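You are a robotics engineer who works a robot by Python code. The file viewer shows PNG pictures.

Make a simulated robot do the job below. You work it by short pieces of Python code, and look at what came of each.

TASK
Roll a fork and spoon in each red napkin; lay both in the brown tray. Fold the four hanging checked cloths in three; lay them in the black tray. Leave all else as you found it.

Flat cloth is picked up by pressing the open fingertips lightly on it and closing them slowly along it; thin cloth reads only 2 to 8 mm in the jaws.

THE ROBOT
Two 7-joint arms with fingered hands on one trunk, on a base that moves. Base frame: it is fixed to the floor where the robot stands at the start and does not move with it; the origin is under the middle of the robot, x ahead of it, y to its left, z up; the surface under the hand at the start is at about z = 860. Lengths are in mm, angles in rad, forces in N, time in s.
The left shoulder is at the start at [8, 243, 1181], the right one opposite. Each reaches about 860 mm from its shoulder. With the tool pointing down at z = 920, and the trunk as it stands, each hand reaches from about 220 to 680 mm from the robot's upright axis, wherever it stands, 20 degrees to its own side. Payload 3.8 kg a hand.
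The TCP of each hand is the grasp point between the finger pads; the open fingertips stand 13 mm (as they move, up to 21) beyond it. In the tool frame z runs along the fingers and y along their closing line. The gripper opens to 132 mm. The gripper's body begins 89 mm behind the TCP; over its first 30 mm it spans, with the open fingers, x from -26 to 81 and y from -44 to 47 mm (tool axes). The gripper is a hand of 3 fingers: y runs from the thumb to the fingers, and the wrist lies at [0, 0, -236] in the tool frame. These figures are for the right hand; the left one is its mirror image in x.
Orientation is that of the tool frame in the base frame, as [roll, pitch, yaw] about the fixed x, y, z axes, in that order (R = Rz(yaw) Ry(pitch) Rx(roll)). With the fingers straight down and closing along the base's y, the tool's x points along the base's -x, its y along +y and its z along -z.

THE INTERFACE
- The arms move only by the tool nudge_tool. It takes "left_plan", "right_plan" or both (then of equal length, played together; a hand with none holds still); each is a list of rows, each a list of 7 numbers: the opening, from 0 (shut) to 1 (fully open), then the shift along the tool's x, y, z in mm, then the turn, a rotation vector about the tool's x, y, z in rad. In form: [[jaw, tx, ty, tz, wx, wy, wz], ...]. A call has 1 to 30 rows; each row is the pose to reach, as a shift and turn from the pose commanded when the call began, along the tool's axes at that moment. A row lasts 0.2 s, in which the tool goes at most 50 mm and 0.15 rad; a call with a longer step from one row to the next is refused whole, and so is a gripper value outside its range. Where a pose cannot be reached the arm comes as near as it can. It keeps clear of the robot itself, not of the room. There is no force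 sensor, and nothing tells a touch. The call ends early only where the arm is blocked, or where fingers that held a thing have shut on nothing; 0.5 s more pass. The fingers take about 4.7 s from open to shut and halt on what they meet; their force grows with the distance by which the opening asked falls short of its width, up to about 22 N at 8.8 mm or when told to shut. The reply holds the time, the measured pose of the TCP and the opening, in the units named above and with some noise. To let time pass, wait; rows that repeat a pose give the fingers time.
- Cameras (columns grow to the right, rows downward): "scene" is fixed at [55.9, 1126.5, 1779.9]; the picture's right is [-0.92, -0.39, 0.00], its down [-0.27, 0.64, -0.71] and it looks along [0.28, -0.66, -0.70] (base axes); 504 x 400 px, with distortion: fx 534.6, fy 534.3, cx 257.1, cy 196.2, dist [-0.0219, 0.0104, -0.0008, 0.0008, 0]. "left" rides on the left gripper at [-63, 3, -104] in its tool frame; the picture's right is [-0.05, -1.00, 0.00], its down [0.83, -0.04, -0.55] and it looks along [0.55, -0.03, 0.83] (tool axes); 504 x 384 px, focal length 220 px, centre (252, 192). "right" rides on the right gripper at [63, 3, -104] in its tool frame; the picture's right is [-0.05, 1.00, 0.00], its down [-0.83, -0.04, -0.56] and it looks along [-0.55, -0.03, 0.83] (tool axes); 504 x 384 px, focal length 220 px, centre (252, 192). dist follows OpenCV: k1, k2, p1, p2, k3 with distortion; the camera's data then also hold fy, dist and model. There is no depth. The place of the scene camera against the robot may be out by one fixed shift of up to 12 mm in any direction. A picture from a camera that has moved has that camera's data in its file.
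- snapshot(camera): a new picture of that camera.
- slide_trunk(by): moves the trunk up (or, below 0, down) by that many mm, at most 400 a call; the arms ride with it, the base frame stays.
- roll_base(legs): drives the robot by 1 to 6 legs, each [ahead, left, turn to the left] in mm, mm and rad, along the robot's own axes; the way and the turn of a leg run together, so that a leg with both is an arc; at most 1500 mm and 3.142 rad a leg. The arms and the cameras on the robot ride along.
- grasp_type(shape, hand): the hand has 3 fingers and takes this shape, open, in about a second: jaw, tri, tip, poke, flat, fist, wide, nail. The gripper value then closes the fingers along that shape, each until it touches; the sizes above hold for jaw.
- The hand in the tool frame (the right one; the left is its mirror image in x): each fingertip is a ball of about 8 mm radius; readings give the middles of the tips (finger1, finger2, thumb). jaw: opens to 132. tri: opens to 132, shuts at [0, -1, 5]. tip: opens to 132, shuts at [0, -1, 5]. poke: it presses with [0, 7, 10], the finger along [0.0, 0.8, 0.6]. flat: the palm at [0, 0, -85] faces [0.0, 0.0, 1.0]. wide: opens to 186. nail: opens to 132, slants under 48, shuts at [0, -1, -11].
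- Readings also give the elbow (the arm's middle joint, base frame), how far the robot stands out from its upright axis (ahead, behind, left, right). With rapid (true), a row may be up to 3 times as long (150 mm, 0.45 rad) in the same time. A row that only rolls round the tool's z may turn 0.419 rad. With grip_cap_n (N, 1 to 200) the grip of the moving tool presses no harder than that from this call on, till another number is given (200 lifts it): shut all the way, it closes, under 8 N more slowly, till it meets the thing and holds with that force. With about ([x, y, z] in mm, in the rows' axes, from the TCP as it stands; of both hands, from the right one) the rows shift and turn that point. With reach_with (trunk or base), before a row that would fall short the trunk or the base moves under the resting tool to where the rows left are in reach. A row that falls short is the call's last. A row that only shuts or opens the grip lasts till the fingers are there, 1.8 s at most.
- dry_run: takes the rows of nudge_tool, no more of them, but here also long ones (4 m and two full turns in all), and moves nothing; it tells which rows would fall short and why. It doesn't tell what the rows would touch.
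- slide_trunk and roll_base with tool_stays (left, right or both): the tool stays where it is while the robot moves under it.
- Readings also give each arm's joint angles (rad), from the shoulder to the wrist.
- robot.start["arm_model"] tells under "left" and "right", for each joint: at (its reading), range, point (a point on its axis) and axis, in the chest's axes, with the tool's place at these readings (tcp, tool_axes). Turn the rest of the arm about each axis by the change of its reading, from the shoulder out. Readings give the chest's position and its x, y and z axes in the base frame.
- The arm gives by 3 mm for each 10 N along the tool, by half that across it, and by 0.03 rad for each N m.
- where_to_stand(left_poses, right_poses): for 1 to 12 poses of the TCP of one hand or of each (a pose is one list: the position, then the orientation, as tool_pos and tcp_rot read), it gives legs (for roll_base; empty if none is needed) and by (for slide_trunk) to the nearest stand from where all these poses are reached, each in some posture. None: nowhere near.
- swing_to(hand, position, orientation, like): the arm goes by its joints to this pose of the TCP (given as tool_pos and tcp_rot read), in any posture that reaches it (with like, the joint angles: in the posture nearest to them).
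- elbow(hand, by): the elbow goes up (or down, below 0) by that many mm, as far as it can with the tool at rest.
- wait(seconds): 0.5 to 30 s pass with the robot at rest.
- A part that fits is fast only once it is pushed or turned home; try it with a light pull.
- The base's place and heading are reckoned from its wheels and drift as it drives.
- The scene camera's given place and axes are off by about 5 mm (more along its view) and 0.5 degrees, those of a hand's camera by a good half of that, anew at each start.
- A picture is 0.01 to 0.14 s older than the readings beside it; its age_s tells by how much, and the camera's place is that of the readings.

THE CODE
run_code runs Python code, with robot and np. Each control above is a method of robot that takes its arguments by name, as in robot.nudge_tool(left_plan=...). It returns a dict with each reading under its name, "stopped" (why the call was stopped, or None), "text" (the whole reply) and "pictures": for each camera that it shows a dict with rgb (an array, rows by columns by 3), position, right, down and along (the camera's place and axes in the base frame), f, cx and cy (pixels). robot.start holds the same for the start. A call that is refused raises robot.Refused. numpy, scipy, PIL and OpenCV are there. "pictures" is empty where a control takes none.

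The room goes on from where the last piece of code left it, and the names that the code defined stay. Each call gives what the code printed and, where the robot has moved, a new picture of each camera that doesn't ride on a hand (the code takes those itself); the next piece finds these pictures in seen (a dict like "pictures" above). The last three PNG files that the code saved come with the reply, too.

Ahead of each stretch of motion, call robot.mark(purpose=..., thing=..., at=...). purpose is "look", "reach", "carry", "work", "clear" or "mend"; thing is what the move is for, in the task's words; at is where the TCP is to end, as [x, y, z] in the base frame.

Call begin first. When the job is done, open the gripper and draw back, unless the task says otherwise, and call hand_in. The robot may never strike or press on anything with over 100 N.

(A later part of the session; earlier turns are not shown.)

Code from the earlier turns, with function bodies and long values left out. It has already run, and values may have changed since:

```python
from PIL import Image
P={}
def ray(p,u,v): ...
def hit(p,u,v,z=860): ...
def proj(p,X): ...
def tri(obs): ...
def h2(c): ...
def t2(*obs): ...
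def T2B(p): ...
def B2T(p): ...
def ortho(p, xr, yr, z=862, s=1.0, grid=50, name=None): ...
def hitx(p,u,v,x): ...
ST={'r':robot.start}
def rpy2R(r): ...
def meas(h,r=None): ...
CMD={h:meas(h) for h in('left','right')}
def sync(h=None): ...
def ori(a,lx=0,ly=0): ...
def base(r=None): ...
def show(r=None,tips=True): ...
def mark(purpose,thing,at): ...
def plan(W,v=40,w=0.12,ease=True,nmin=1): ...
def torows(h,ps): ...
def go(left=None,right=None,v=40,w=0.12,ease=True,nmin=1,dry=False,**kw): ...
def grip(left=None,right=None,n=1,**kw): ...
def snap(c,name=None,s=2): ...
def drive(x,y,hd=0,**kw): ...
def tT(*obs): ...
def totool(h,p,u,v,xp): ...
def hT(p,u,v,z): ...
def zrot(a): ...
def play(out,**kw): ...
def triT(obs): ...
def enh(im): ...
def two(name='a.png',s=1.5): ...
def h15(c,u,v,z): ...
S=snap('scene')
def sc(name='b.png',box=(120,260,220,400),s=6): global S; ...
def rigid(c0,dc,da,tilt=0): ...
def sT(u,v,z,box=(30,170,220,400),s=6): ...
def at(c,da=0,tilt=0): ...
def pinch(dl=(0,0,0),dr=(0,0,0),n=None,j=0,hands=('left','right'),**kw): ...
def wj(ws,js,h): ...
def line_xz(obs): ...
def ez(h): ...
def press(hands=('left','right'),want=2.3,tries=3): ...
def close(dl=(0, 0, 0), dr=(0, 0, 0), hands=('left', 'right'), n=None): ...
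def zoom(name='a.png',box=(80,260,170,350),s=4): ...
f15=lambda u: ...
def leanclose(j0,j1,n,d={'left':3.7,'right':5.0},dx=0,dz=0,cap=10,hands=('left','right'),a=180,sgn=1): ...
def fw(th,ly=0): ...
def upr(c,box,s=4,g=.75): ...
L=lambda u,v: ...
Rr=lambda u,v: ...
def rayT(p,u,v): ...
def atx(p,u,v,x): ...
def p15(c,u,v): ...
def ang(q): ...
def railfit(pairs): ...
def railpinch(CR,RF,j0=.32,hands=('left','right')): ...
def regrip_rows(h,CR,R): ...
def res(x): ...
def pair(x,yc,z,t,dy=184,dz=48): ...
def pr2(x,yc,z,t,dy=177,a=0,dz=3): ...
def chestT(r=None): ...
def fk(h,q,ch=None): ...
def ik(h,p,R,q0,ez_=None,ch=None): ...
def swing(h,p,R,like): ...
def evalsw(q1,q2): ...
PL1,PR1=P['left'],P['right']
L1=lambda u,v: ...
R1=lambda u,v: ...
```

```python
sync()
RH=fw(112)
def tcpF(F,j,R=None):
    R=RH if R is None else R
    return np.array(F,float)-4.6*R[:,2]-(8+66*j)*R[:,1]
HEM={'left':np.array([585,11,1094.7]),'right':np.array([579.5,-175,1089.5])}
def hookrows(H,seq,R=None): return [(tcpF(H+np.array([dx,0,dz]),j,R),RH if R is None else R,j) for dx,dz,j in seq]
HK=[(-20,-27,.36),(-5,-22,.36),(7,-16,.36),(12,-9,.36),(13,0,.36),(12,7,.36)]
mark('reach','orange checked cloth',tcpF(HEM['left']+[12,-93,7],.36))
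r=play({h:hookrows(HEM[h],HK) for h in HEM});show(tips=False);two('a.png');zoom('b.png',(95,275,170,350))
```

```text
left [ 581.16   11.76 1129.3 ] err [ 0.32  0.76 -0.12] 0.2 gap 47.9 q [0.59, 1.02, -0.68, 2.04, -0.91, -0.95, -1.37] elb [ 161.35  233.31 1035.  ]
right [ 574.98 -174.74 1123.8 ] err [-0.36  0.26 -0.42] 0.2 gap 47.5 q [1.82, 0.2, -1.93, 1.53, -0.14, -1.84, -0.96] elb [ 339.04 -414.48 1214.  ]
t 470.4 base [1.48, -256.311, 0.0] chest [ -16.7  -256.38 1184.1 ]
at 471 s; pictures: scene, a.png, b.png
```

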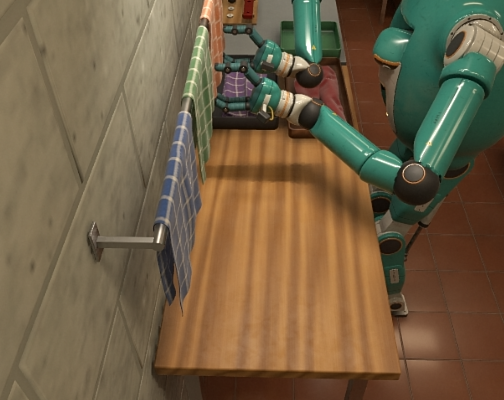

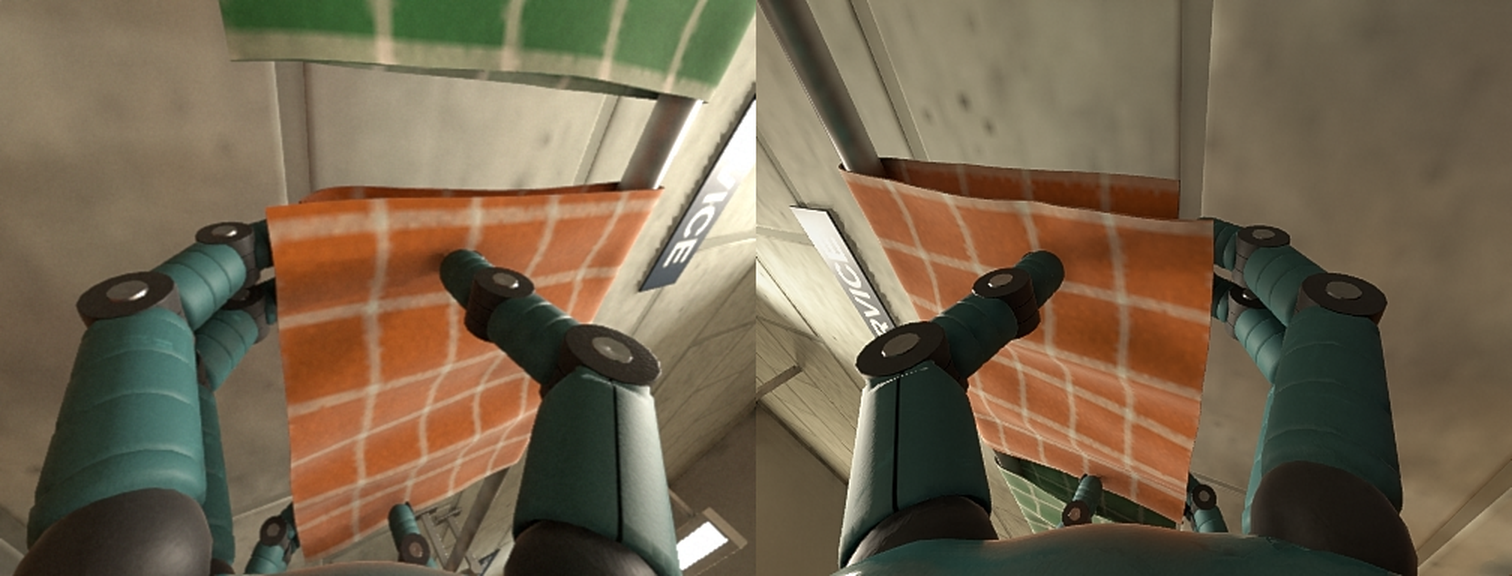

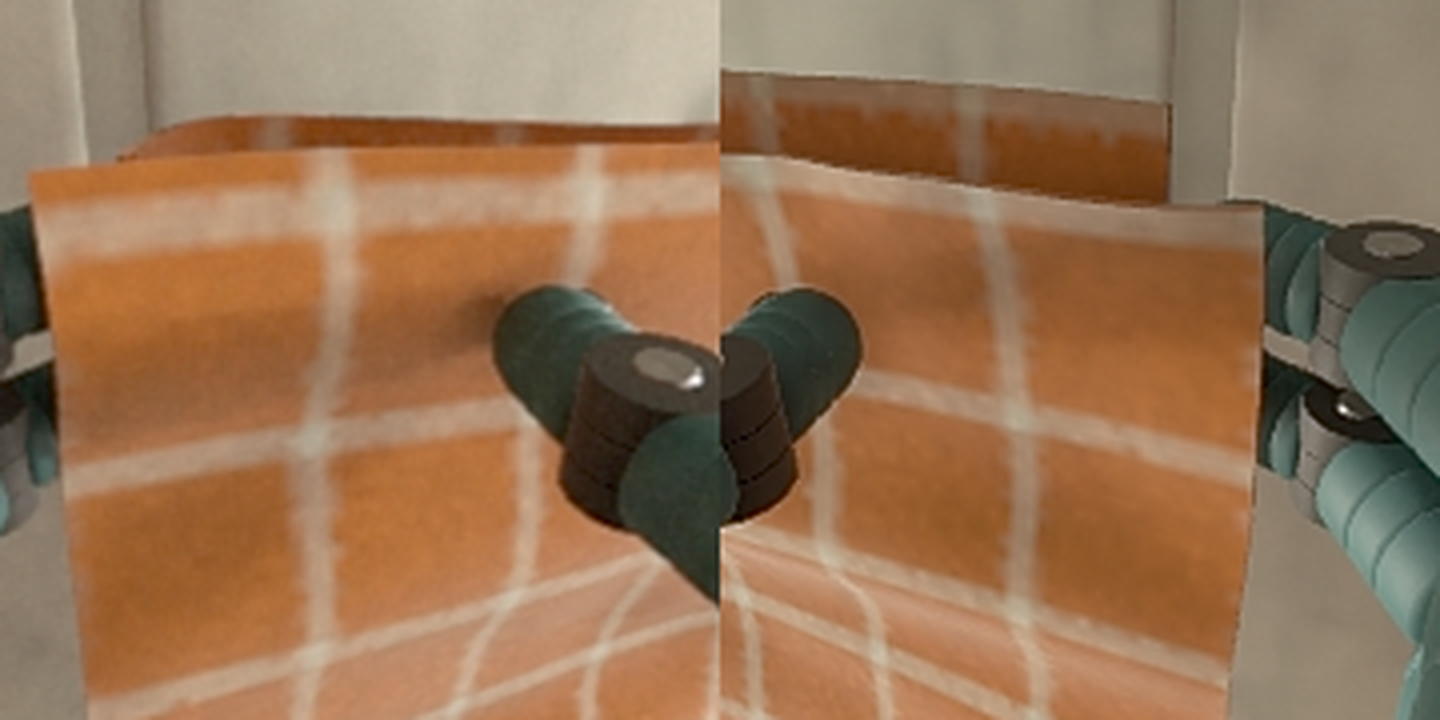

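```python
mark('work','orange checked cloth',(555,-82,1112))
SL=[(6,6,.34),(-2,5.5,.31),(-10,6,.27),(-17,7,.23)]
SR=[(6,8,.34),(-2,9,.31),(-10,10,.27),(-17,11,.23)]
r=play({'left':hookrows(HEM['left'],SL),'right':hookrows(HEM['right'],SR)});zoom('b.png',(95,275,170,350))
```

```text
at 472 s; pictures: scene, b.png
```

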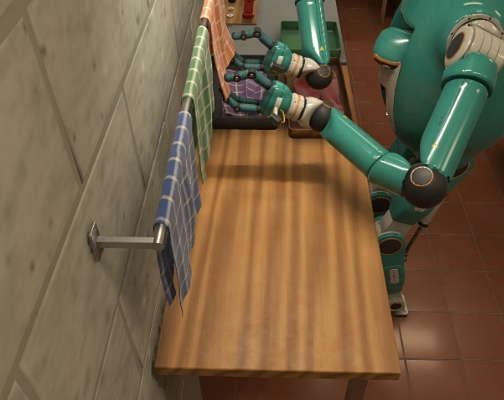

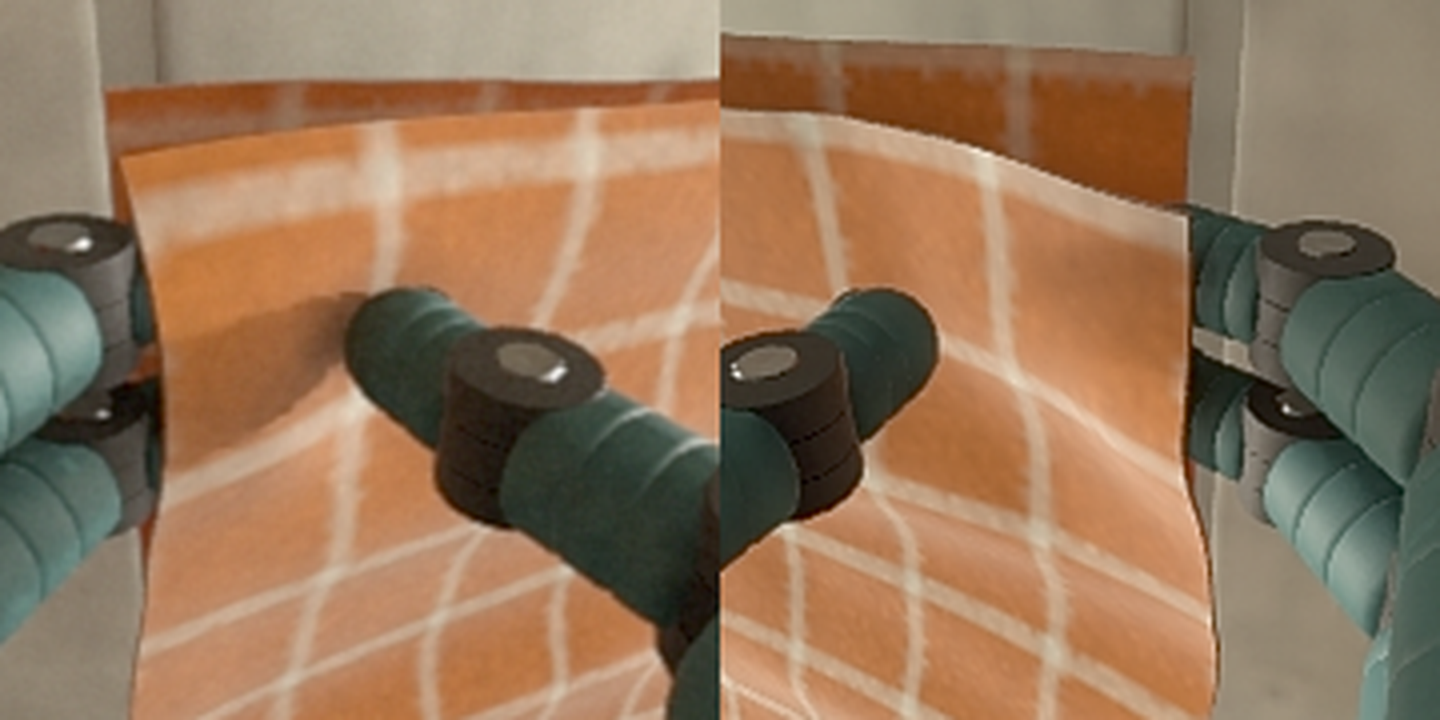

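```python
SL=[(-19,9,.19),(-20,11,.15),(-21,12,.11),(-22,13,.07),(-23,14,.03),(-24,15,0),(-25,16,0)]
SR=[(dx,dz+3,j) for dx,dz,j in SL]
r=play({'left':hookrows(HEM['left'],SL),'right':hookrows(HEM['right'],SR)});show();zoom('b.png',(95,275,170,350));two('a.png')
```

```text
left [ 552.61   10.71 1116.4 ] err [-0.13 -0.29  0.01] 0.2 gap 0.0 q [0.52, 1.04, -0.69, 2.12, -0.96, -1.0, -1.36] elb [ 143.    241.58 1032.  ]
   tips [[-12.5, 5.3, 6.2], [12.6, 2.2, 5.4], [-0.1, -5.3, 4.4]]
right [ 547.48 -175.03 1114.5 ] err [ 0.24 -0.03  0.31] 0.1 gap 0.0 q [1.8, 0.18, -1.93, 1.61, -0.15, -1.93, -0.97] elb [ 338.4 -410.9 1209. ]
   tips [[12.3, 4.6, 5.6], [-12.1, 3.5, 5.0], [0.2, -3.3, 3.7]]
t 476.5 base [1.48, -256.311, 0.0] chest [ -17.09 -256.55 1184.5 ]
at 477 s; pictures: scene, b.png, a.png
```

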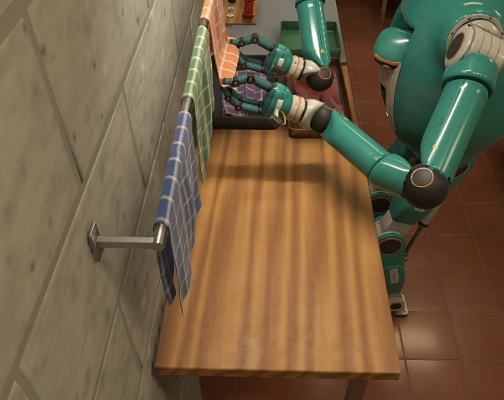

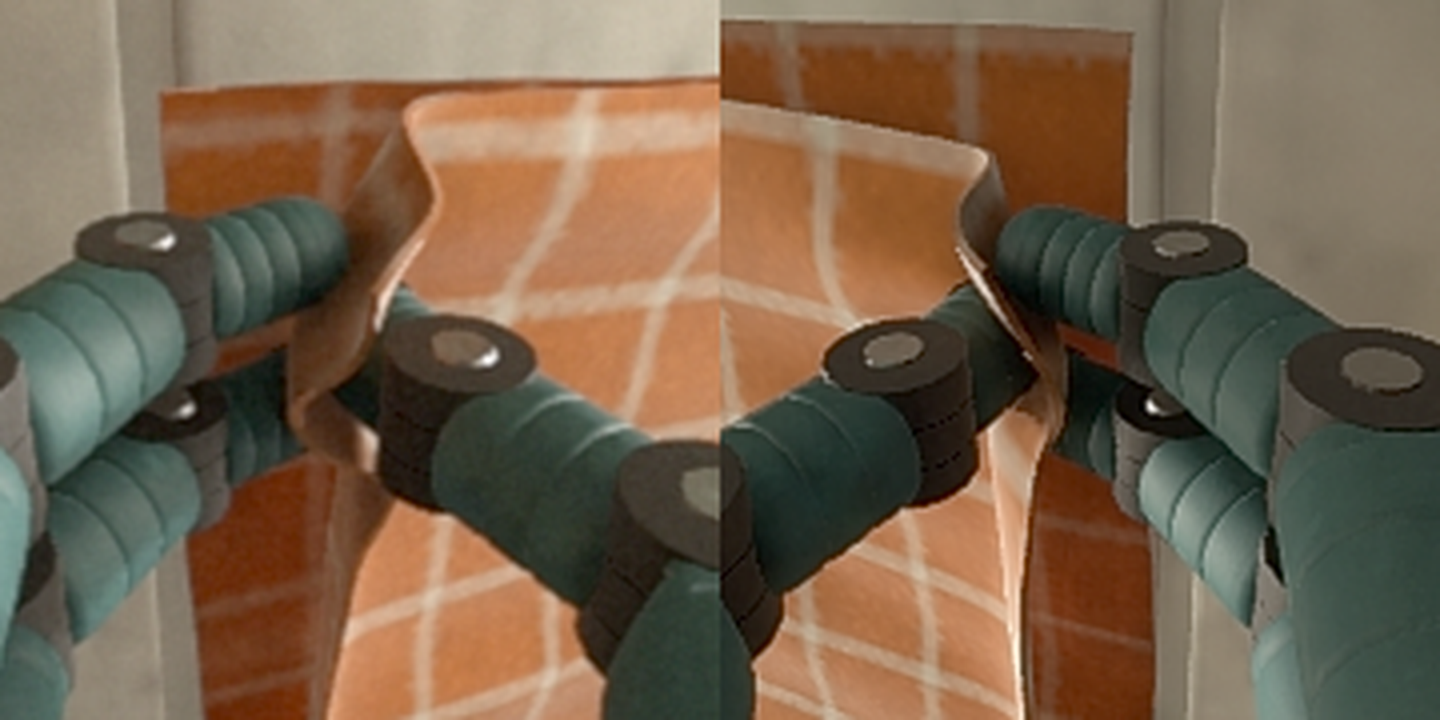

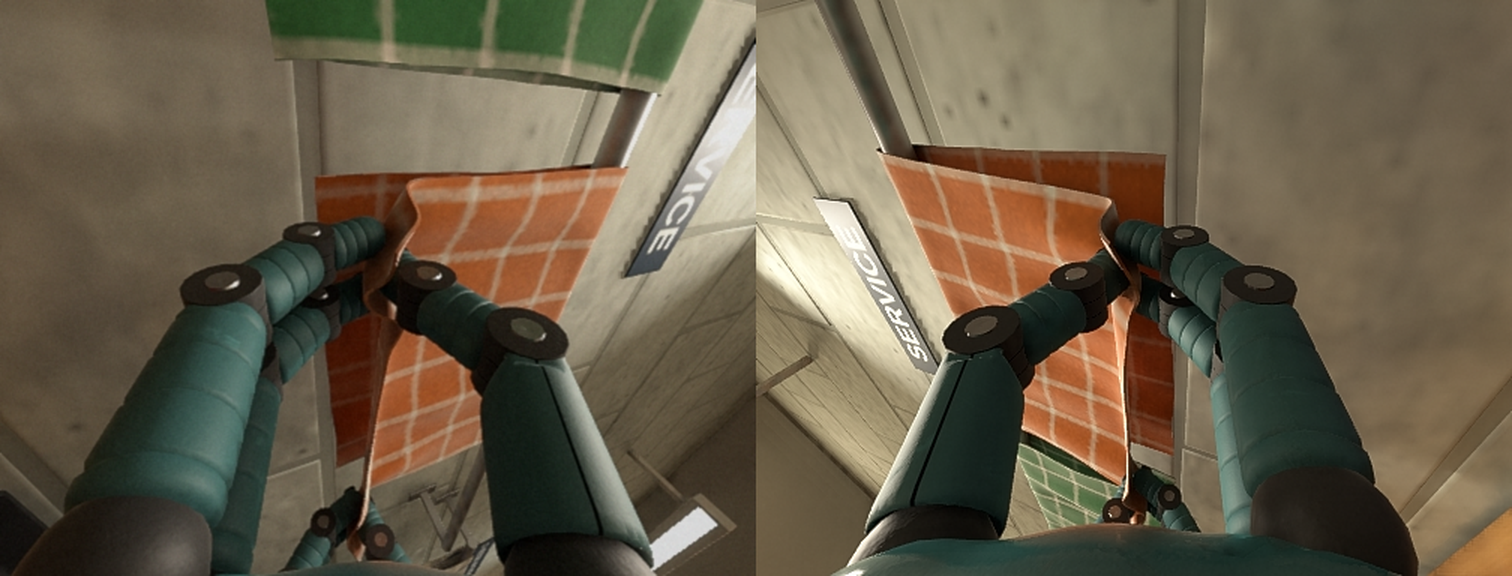

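```python
pl,pr=CMD['left'][0],CMD['right'][0];dyo=pl[1]-pr[1];yco=(pl[1]+pr[1])/2;print(dyo,yco)
mark('carry','orange checked cloth',(350,yco,1308))
def qq(x,yc,z,t,dy,dz=0): return pr2(x,yc,z,t,dy,0,dz)
ws=[qq(540,yco,1165,84,dyo),qq(490,yco,1262,50,dyo),qq(420,yco,1303,30,dyo),qq(350,yco,1308,16,dyo)]
go(left=[w[0] for w in ws],right=[w[1] for w in ws],v=[22,26,22,16],w=.11)
show(tips=False);two('a.png');sc('b.png',(0,240,180,400),4)
```

```text
186.0 -82.0
left [ 350.98   11.74 1309.3 ] err [0.98 0.74 1.3 ] 0.2 gap 0.0 q [2.12, 1.48, -1.04, 1.85, 2.06, -1.97, -2.13] elb [ 162.49  225.24 1365.1 ]
right [ 352.64 -175.04 1310.2 ] err [ 2.64 -0.04  2.2 ] 0.4 gap 0.0 q [2.45, 0.52, -1.24, 1.33, 2.04, -1.8, -1.71] elb [ 246.13 -454.22 1443.  ]
t 481.8 base [1.48, -256.311, 0.0] chest [ -16.2  -256.47 1184.  ]
at 483 s; pictures: scene, a.png, b.png
```

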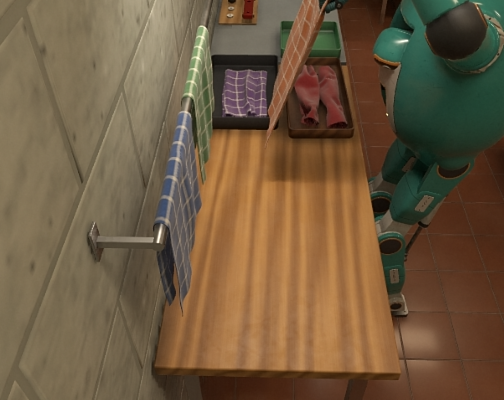

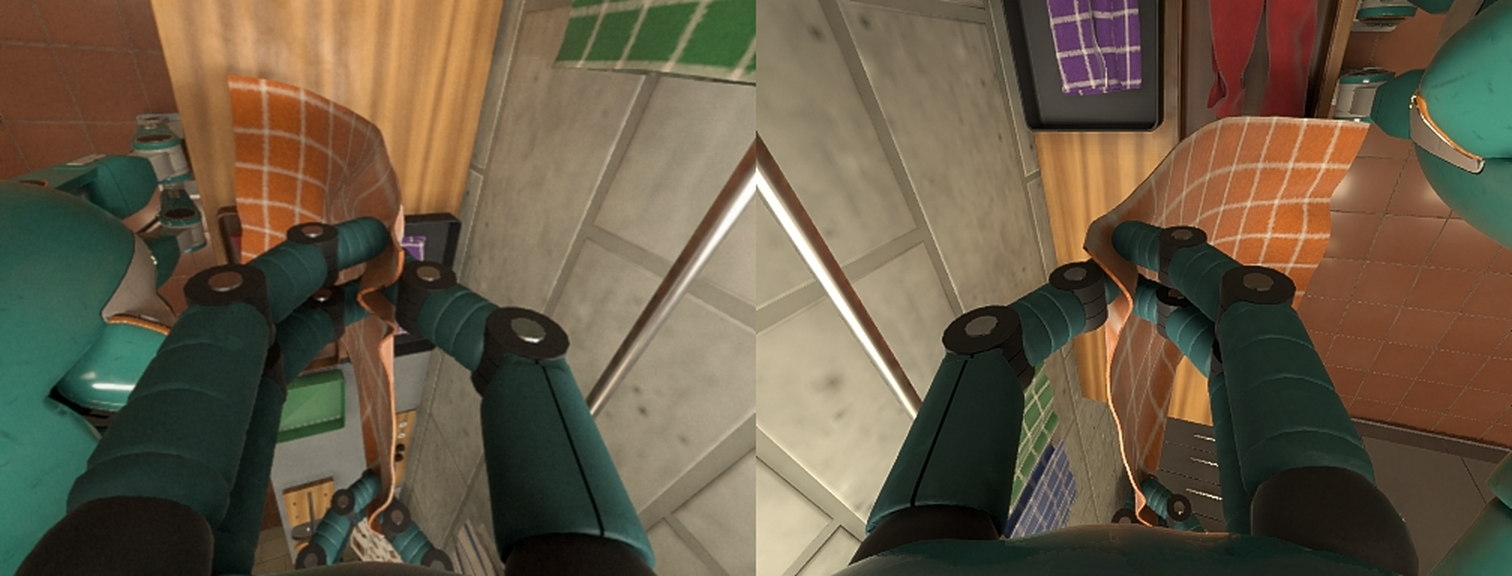

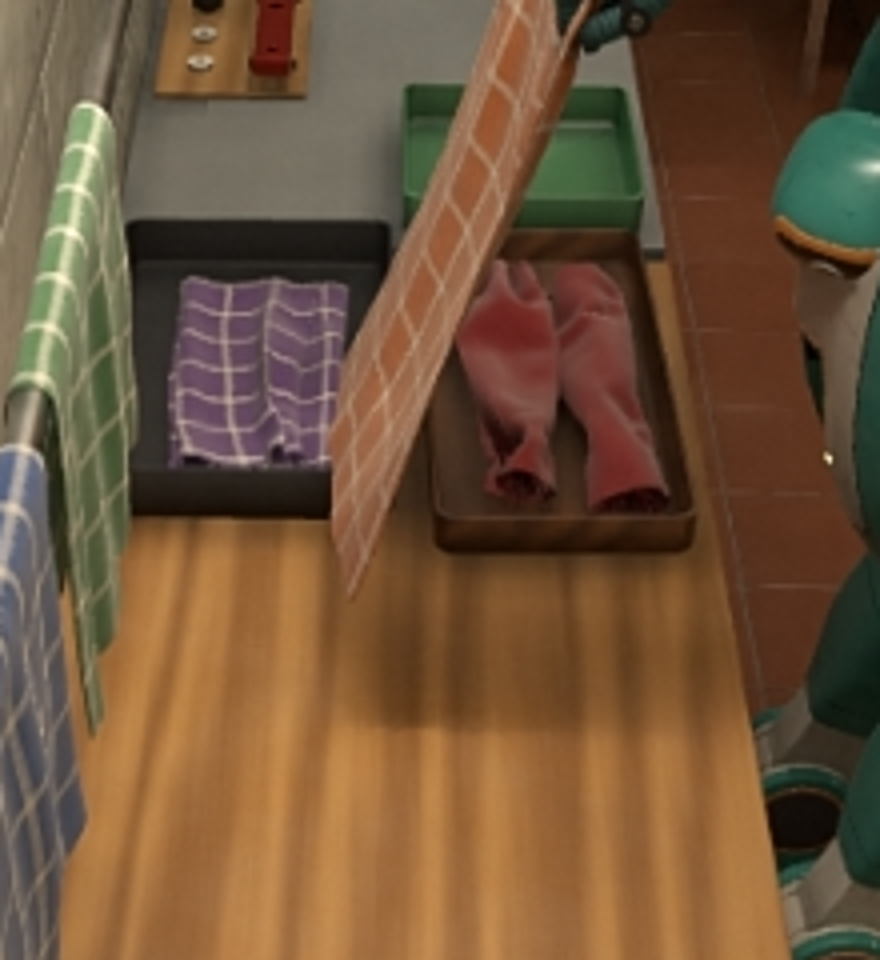

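```python
sync();mark('carry','orange checked cloth',(450,-334,1280))
ws=[qq(390,-190,1305,24,dyo),qq(450,-334,1280,33,dyo)]
go(left=[w[0] for w in ws],right=[w[1] for w in ws],v=[24,20])
show(tips=False);two('a.png');sc('b.png',(0,140,180,320),6)
```

```text
left [ 449.32 -241.6  1279.5 ] err [-0.68 -0.6  -0.5 ] 0.4 gap 0.0 q [2.26, 0.81, -1.26, 1.69, 1.68, -1.66, -1.75] elb [ 270.78   44.14 1409.  ]
right [ 449.37 -426.47 1278.1 ] err [-0.63  0.53 -1.9 ] 0.4 gap 0.0 q [2.17, 1.26, -1.24, 1.92, 1.72, -1.62, -1.97] elb [ 211.05 -689.55 1382.2 ]
t 486.2 base [1.48, -256.311, 0.0] chest [ -16.16 -256.38 1183.9 ]
at 487 s; pictures: scene, a.png, b.png
```

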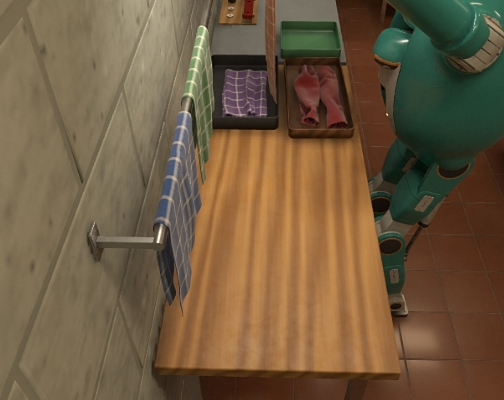

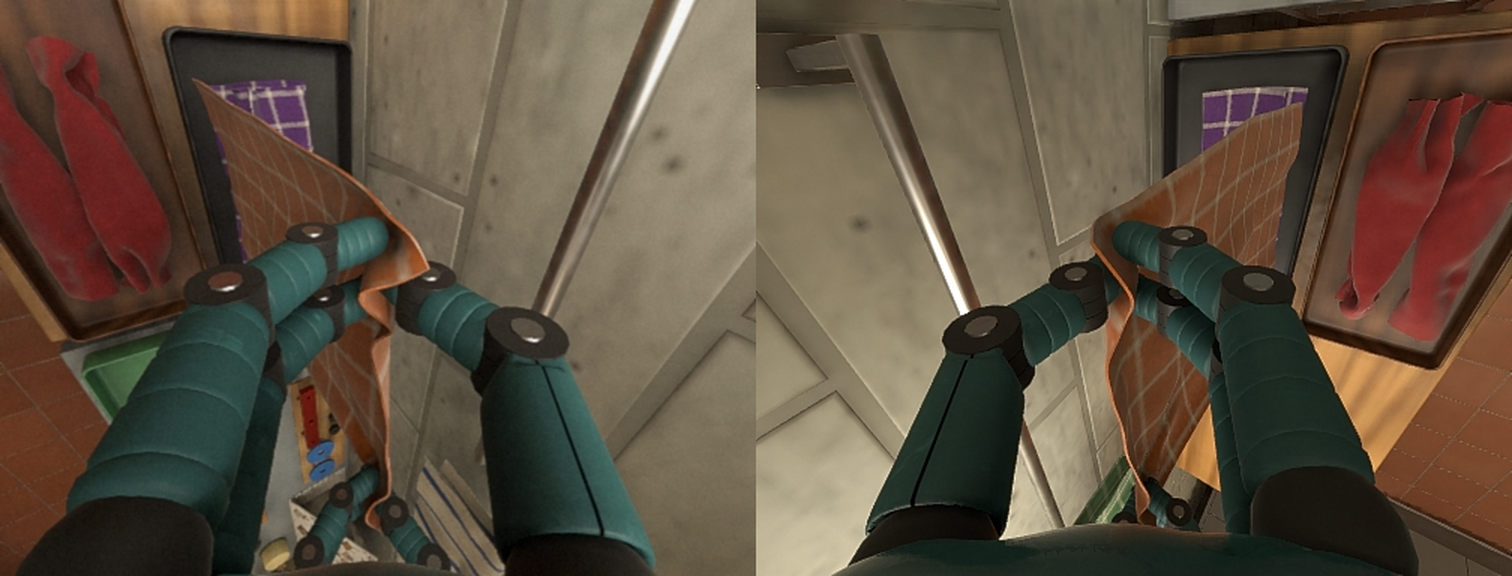

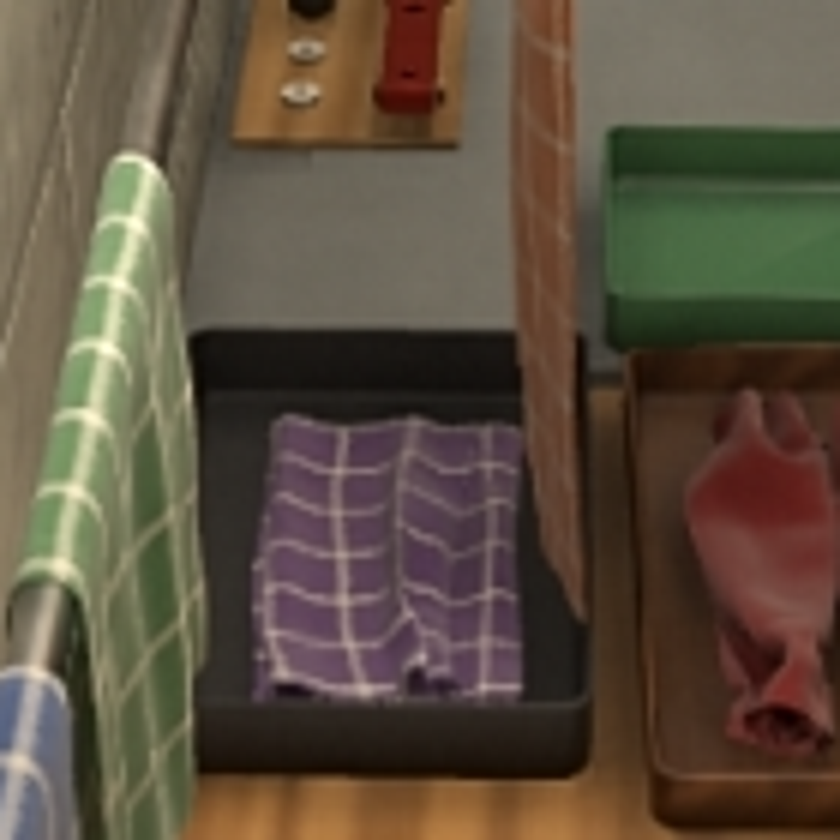

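```python
two('a.png');sc('b.png',(0,140,180,320),6)
Image.fromarray(np.hstack([upr('left',(30,290,110,300),3,.7),upr('right',(30,290,210,400),3,.7)])).save('a.png')
```

```text
at 488 s; pictures: b.png, a.png
```

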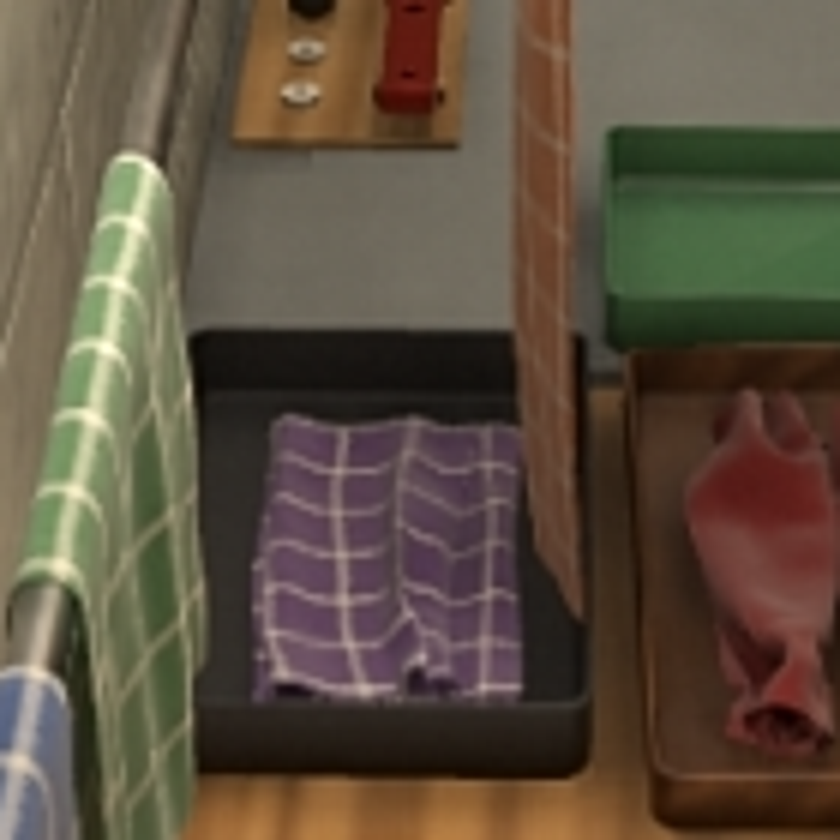

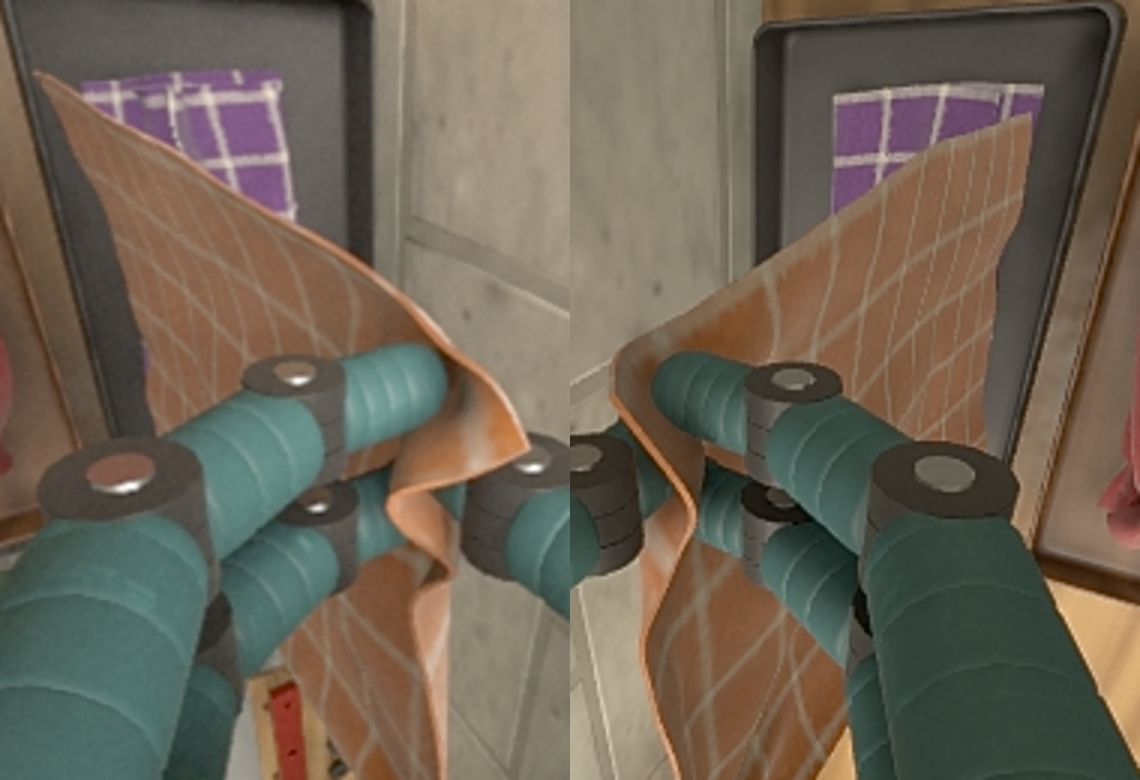

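```python
oS,dS=rayT(S,180+585/6-.4,620/6-.4);oS=oS+[0,15,0]
oL,dL=rayT(P['left'],110+36/3,30+72/3)
t=np.linalg.lstsq(np.stack([dS,-dL],1),oL-oS,rcond=None)[0];print('botL',oS+t[0]*dS,oL+t[1]*dL)
for z in(890,905,920): print(z,B2T(hit(P['right'],210+460/3,30+113/3,z)),B2T(hit(P['left'],110+36/3,30+72/3,z)),B2T(hit(P['left'],110+135/3,30+330/3,z)),B2T(hit(P['right'],210+425/3,30+310/3,z)))
for c,u,v in [('left',110+82/3,30+80/3),('left',110+283/3,30+72/3),('right',210+263/3,30+93/3),('right',210+474/3,30+85/3)]: print(c,B2T(hit(P[c],u,v,868)))
```

```text
botL [ 441.09 -200.15  924.34] [ 439.42 -199.99  924.15]
890 [ 470.25 -443.22  890.  ] [ 443.18 -201.59  890.  ] [ 466.53 -352.39  890.  ] [ 467.52 -326.23  890.  ]
905 [ 467.76 -444.68  905.  ] [ 441.53 -200.88  905.  ] [ 464.14 -346.93  905.  ] [ 465.12 -331.39  905.  ]
920 [ 465.27 -446.14  920.  ] [ 439.87 -200.18  920.  ] [ 461.75 -341.46  920.  ] [ 462.72 -336.55  920.  ]
left [ 469.13 -206.09  868.  ]
left [ 596.22 -199.11  868.  ]
right [ 602.77 -453.37  868.  ]
right [ 469.27 -455.61  868.  ]
at 488 s; pictures: none, as the robot has not moved
```

```python
mark('work','orange checked cloth',(608,-331,1108))
yc=-331
def q(x,z,t,dz=11): return pr2(x,yc,z,t,dyo,0,dz)
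ws=[q(455,1252,33),q(462,1232,33),q(481,1221,33),q(512,1197,33)]
go(left=[w[0] for w in ws],right=[w[1] for w in ws],v=[12,8,7,11])
two('a.png');sc('b.png',(45,135,205,285),10)
```

```text
at 493 s; pictures: scene, a.png, b.png
```

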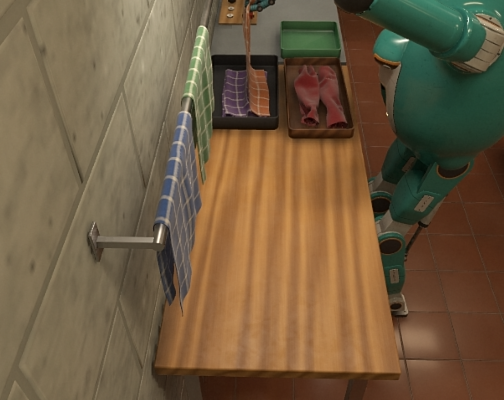

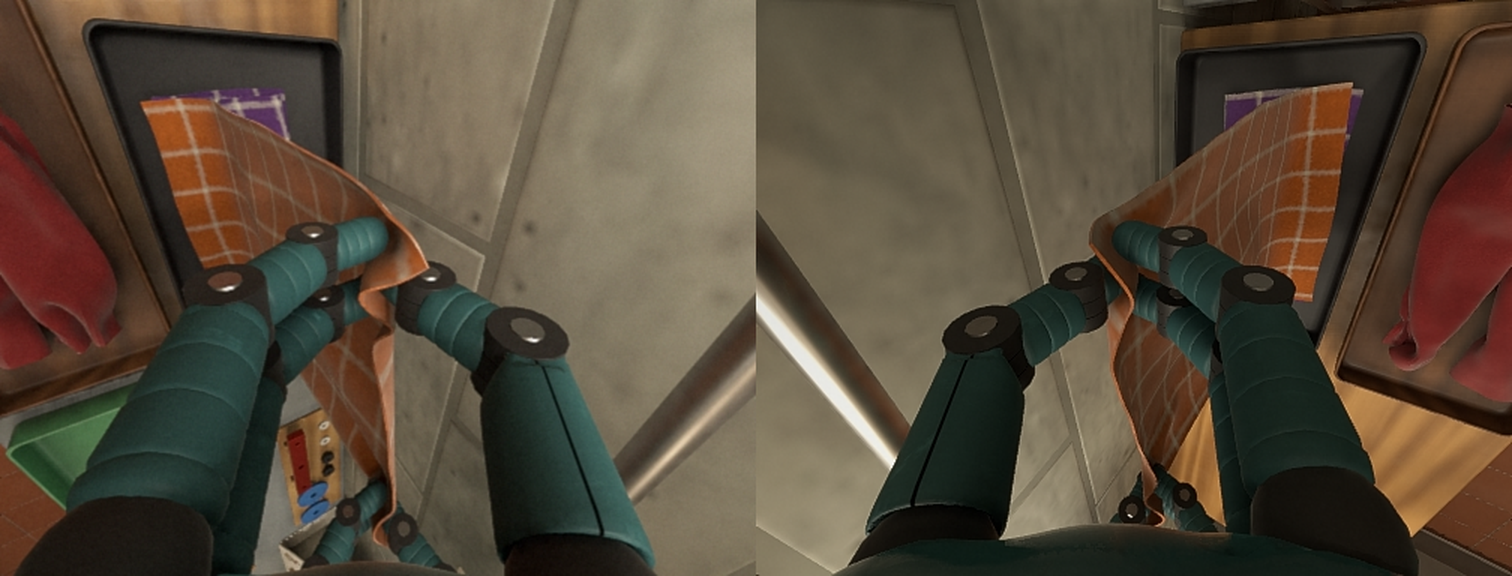

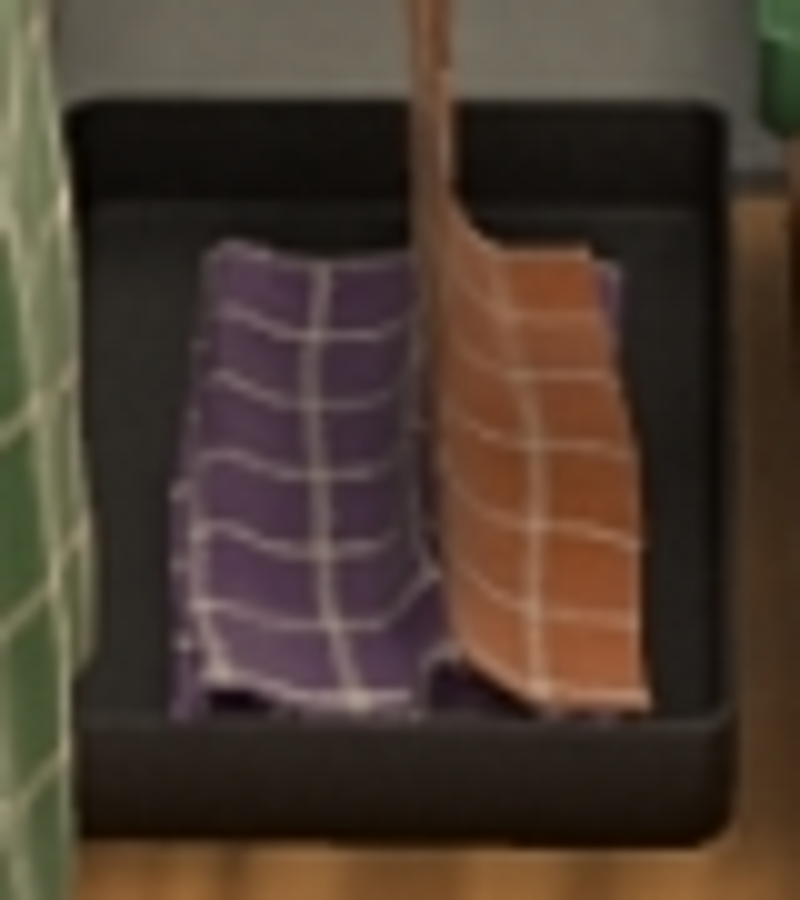

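```python
for c,u,v in [('left',141,101),('left',178,99),('left',215,101),('left',160,158),('left',195,250),('right',1353,83),('right',1316,86),('right',1290,90),('right',1337,175),('right',1312,301)]: print(c,u,v,h15(c,u,v,876))
```

```text
left 141 101 [ 458.12 -210.1   876.  ]
left 178 99 [ 487.92 -208.54  876.  ]
left 215 101 [ 519.77 -210.26  876.  ]
left 160 158 [ 459.27 -258.73  876.  ]
left 195 250 [ 465.94 -360.69  876.  ]
right 1353 83 [ 479.34 -460.86  876.  ]
right 1316 86 [ 509.93 -459.14  876.  ]
right 1290 90 [ 533.04 -456.18  876.  ]
right 1337 175 [ 471.38 -378.51  876.  ]
right 1312 301 [ 459.43 -218.65  876.  ]
at 493 s; pictures: none, as the robot has not moved
```

```python
ws=[q(560,1158,33,6),q(607,1113,33,4)]
go(left=[w[0] for w in ws],right=[w[1] for w in ws],v=[15,15])
two('c.png')
ws=[q(586,1106,32,4),q(556,1082,29,4),q(506,1033,24,4),q(459,986,19,4)]
go(left=[w[0] for w in ws],right=[w[1] for w in ws],v=[10,14,16,16])
show(tips=False);two('a.png');sc('b.png',(45,135,205,285),10)
```

```text
left [ 456.5  -238.08  982.3 ] err [-2.5  -0.08 -1.7 ] 0.3 gap 0.0 q [1.8, 0.7, -1.49, 1.87, 1.39, -1.35, -1.55] elb [ 336.07   52.07 1265.2 ]
right [ 455.92 -422.37  986.1 ] err [-3.08  1.63 -1.9 ] 0.3 gap 0.0 q [1.7, 1.14, -1.49, 2.1, 1.38, -1.27, -1.77] elb [ 268.99 -695.18 1269.1 ]
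t 500.0 base [1.48, -256.311, 0.0] chest [ -16.2  -256.47 1184.1 ]
at 500 s; pictures: scene, c.png, a.png, b.png
```

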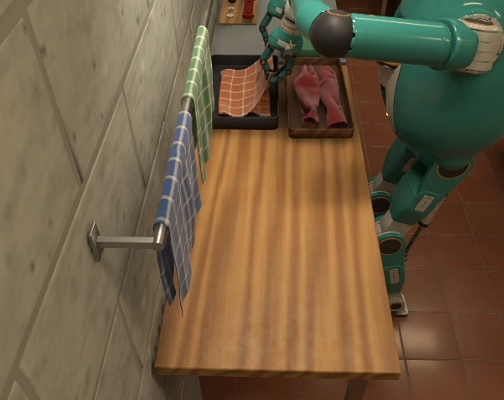

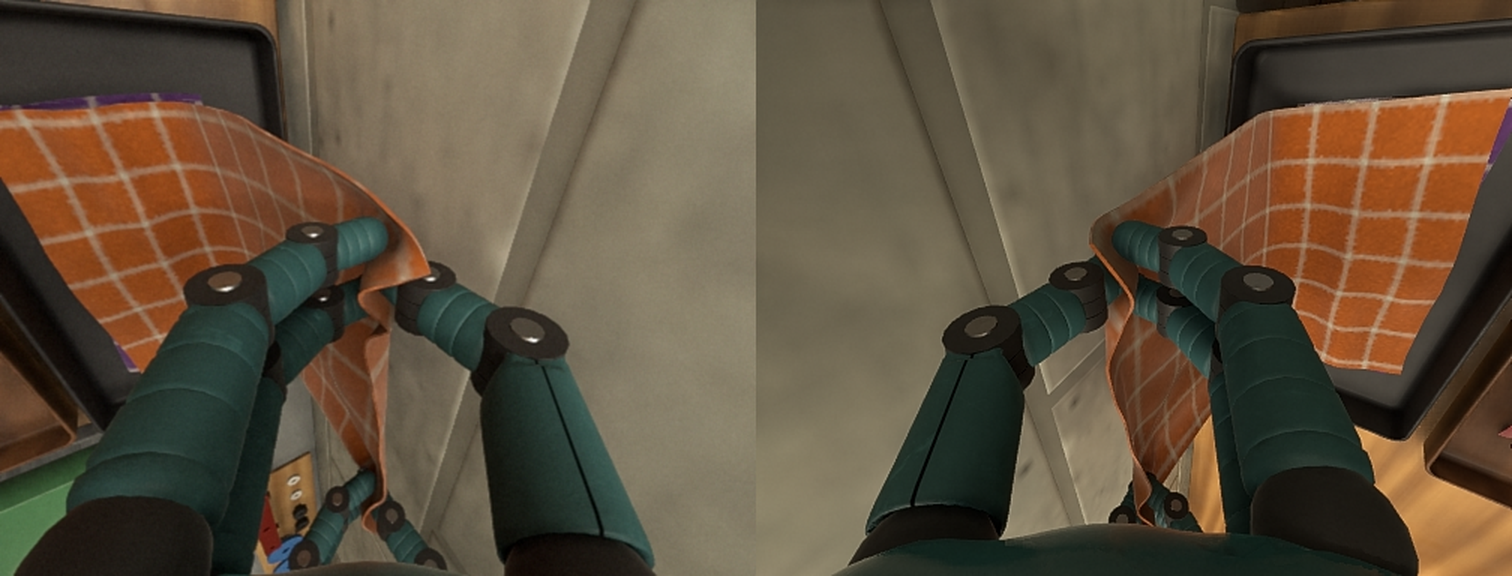

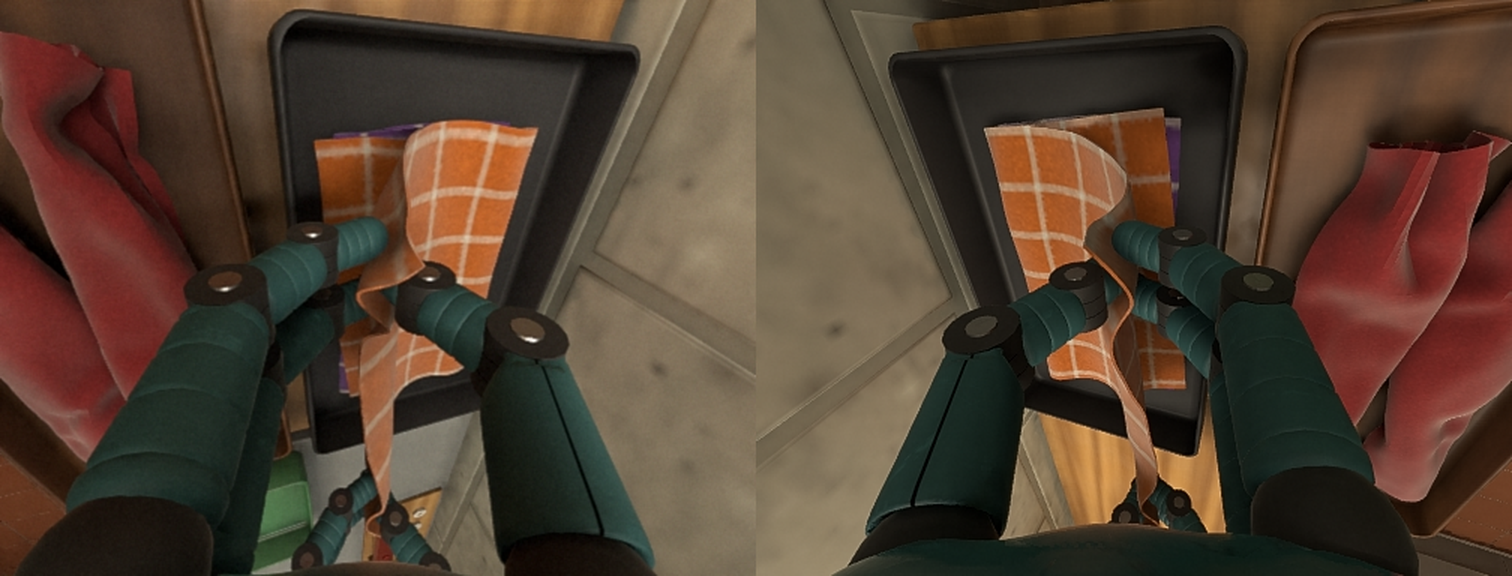

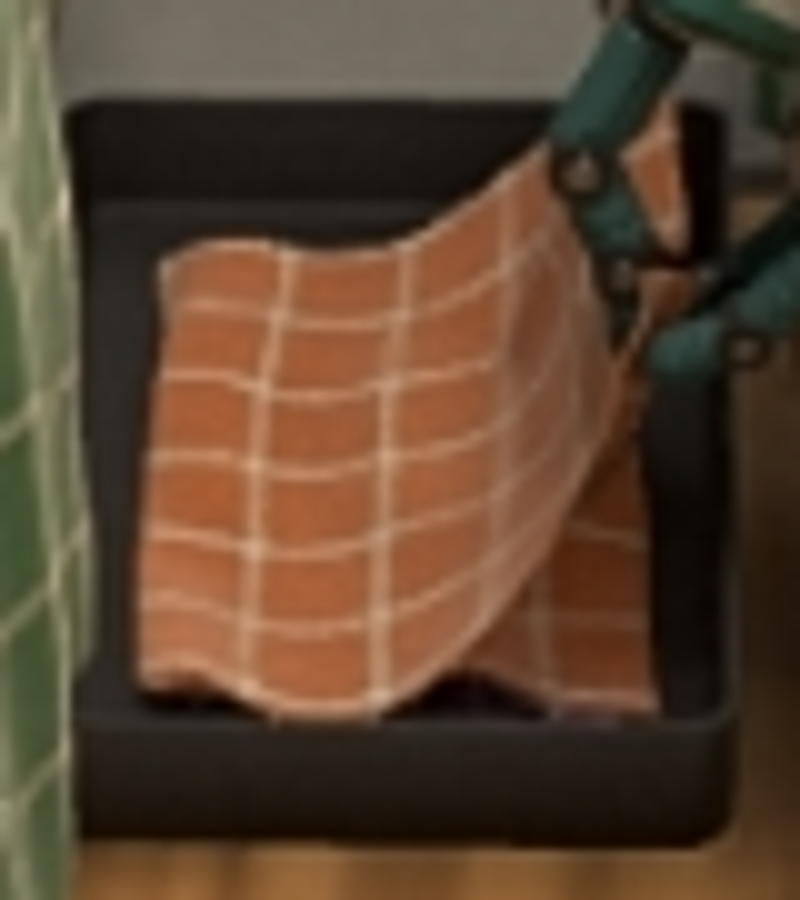

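```python
for c,u,v in [('left',538,128),('left',315,141),('right',985,128),('right',1164,108)]: print(c,u,v,h15(c,u,v,880))
sync()
go(left=[q(434,1016,17,4)[0]],right=[q(434,1016,17,4)[1]],v=9)
two('a.png');sc('b.png',(45,135,205,285),10)
```

```text
left 538 128 [ 604.69 -204.92  880.  ]
left 315 141 [ 452.54 -211.85  880.  ]
right 985 128 [ 600.87 -454.77  880.  ]
right 1164 108 [ 473.72 -464.28  880.  ]
at 502 s; pictures: scene, a.png, b.png
```

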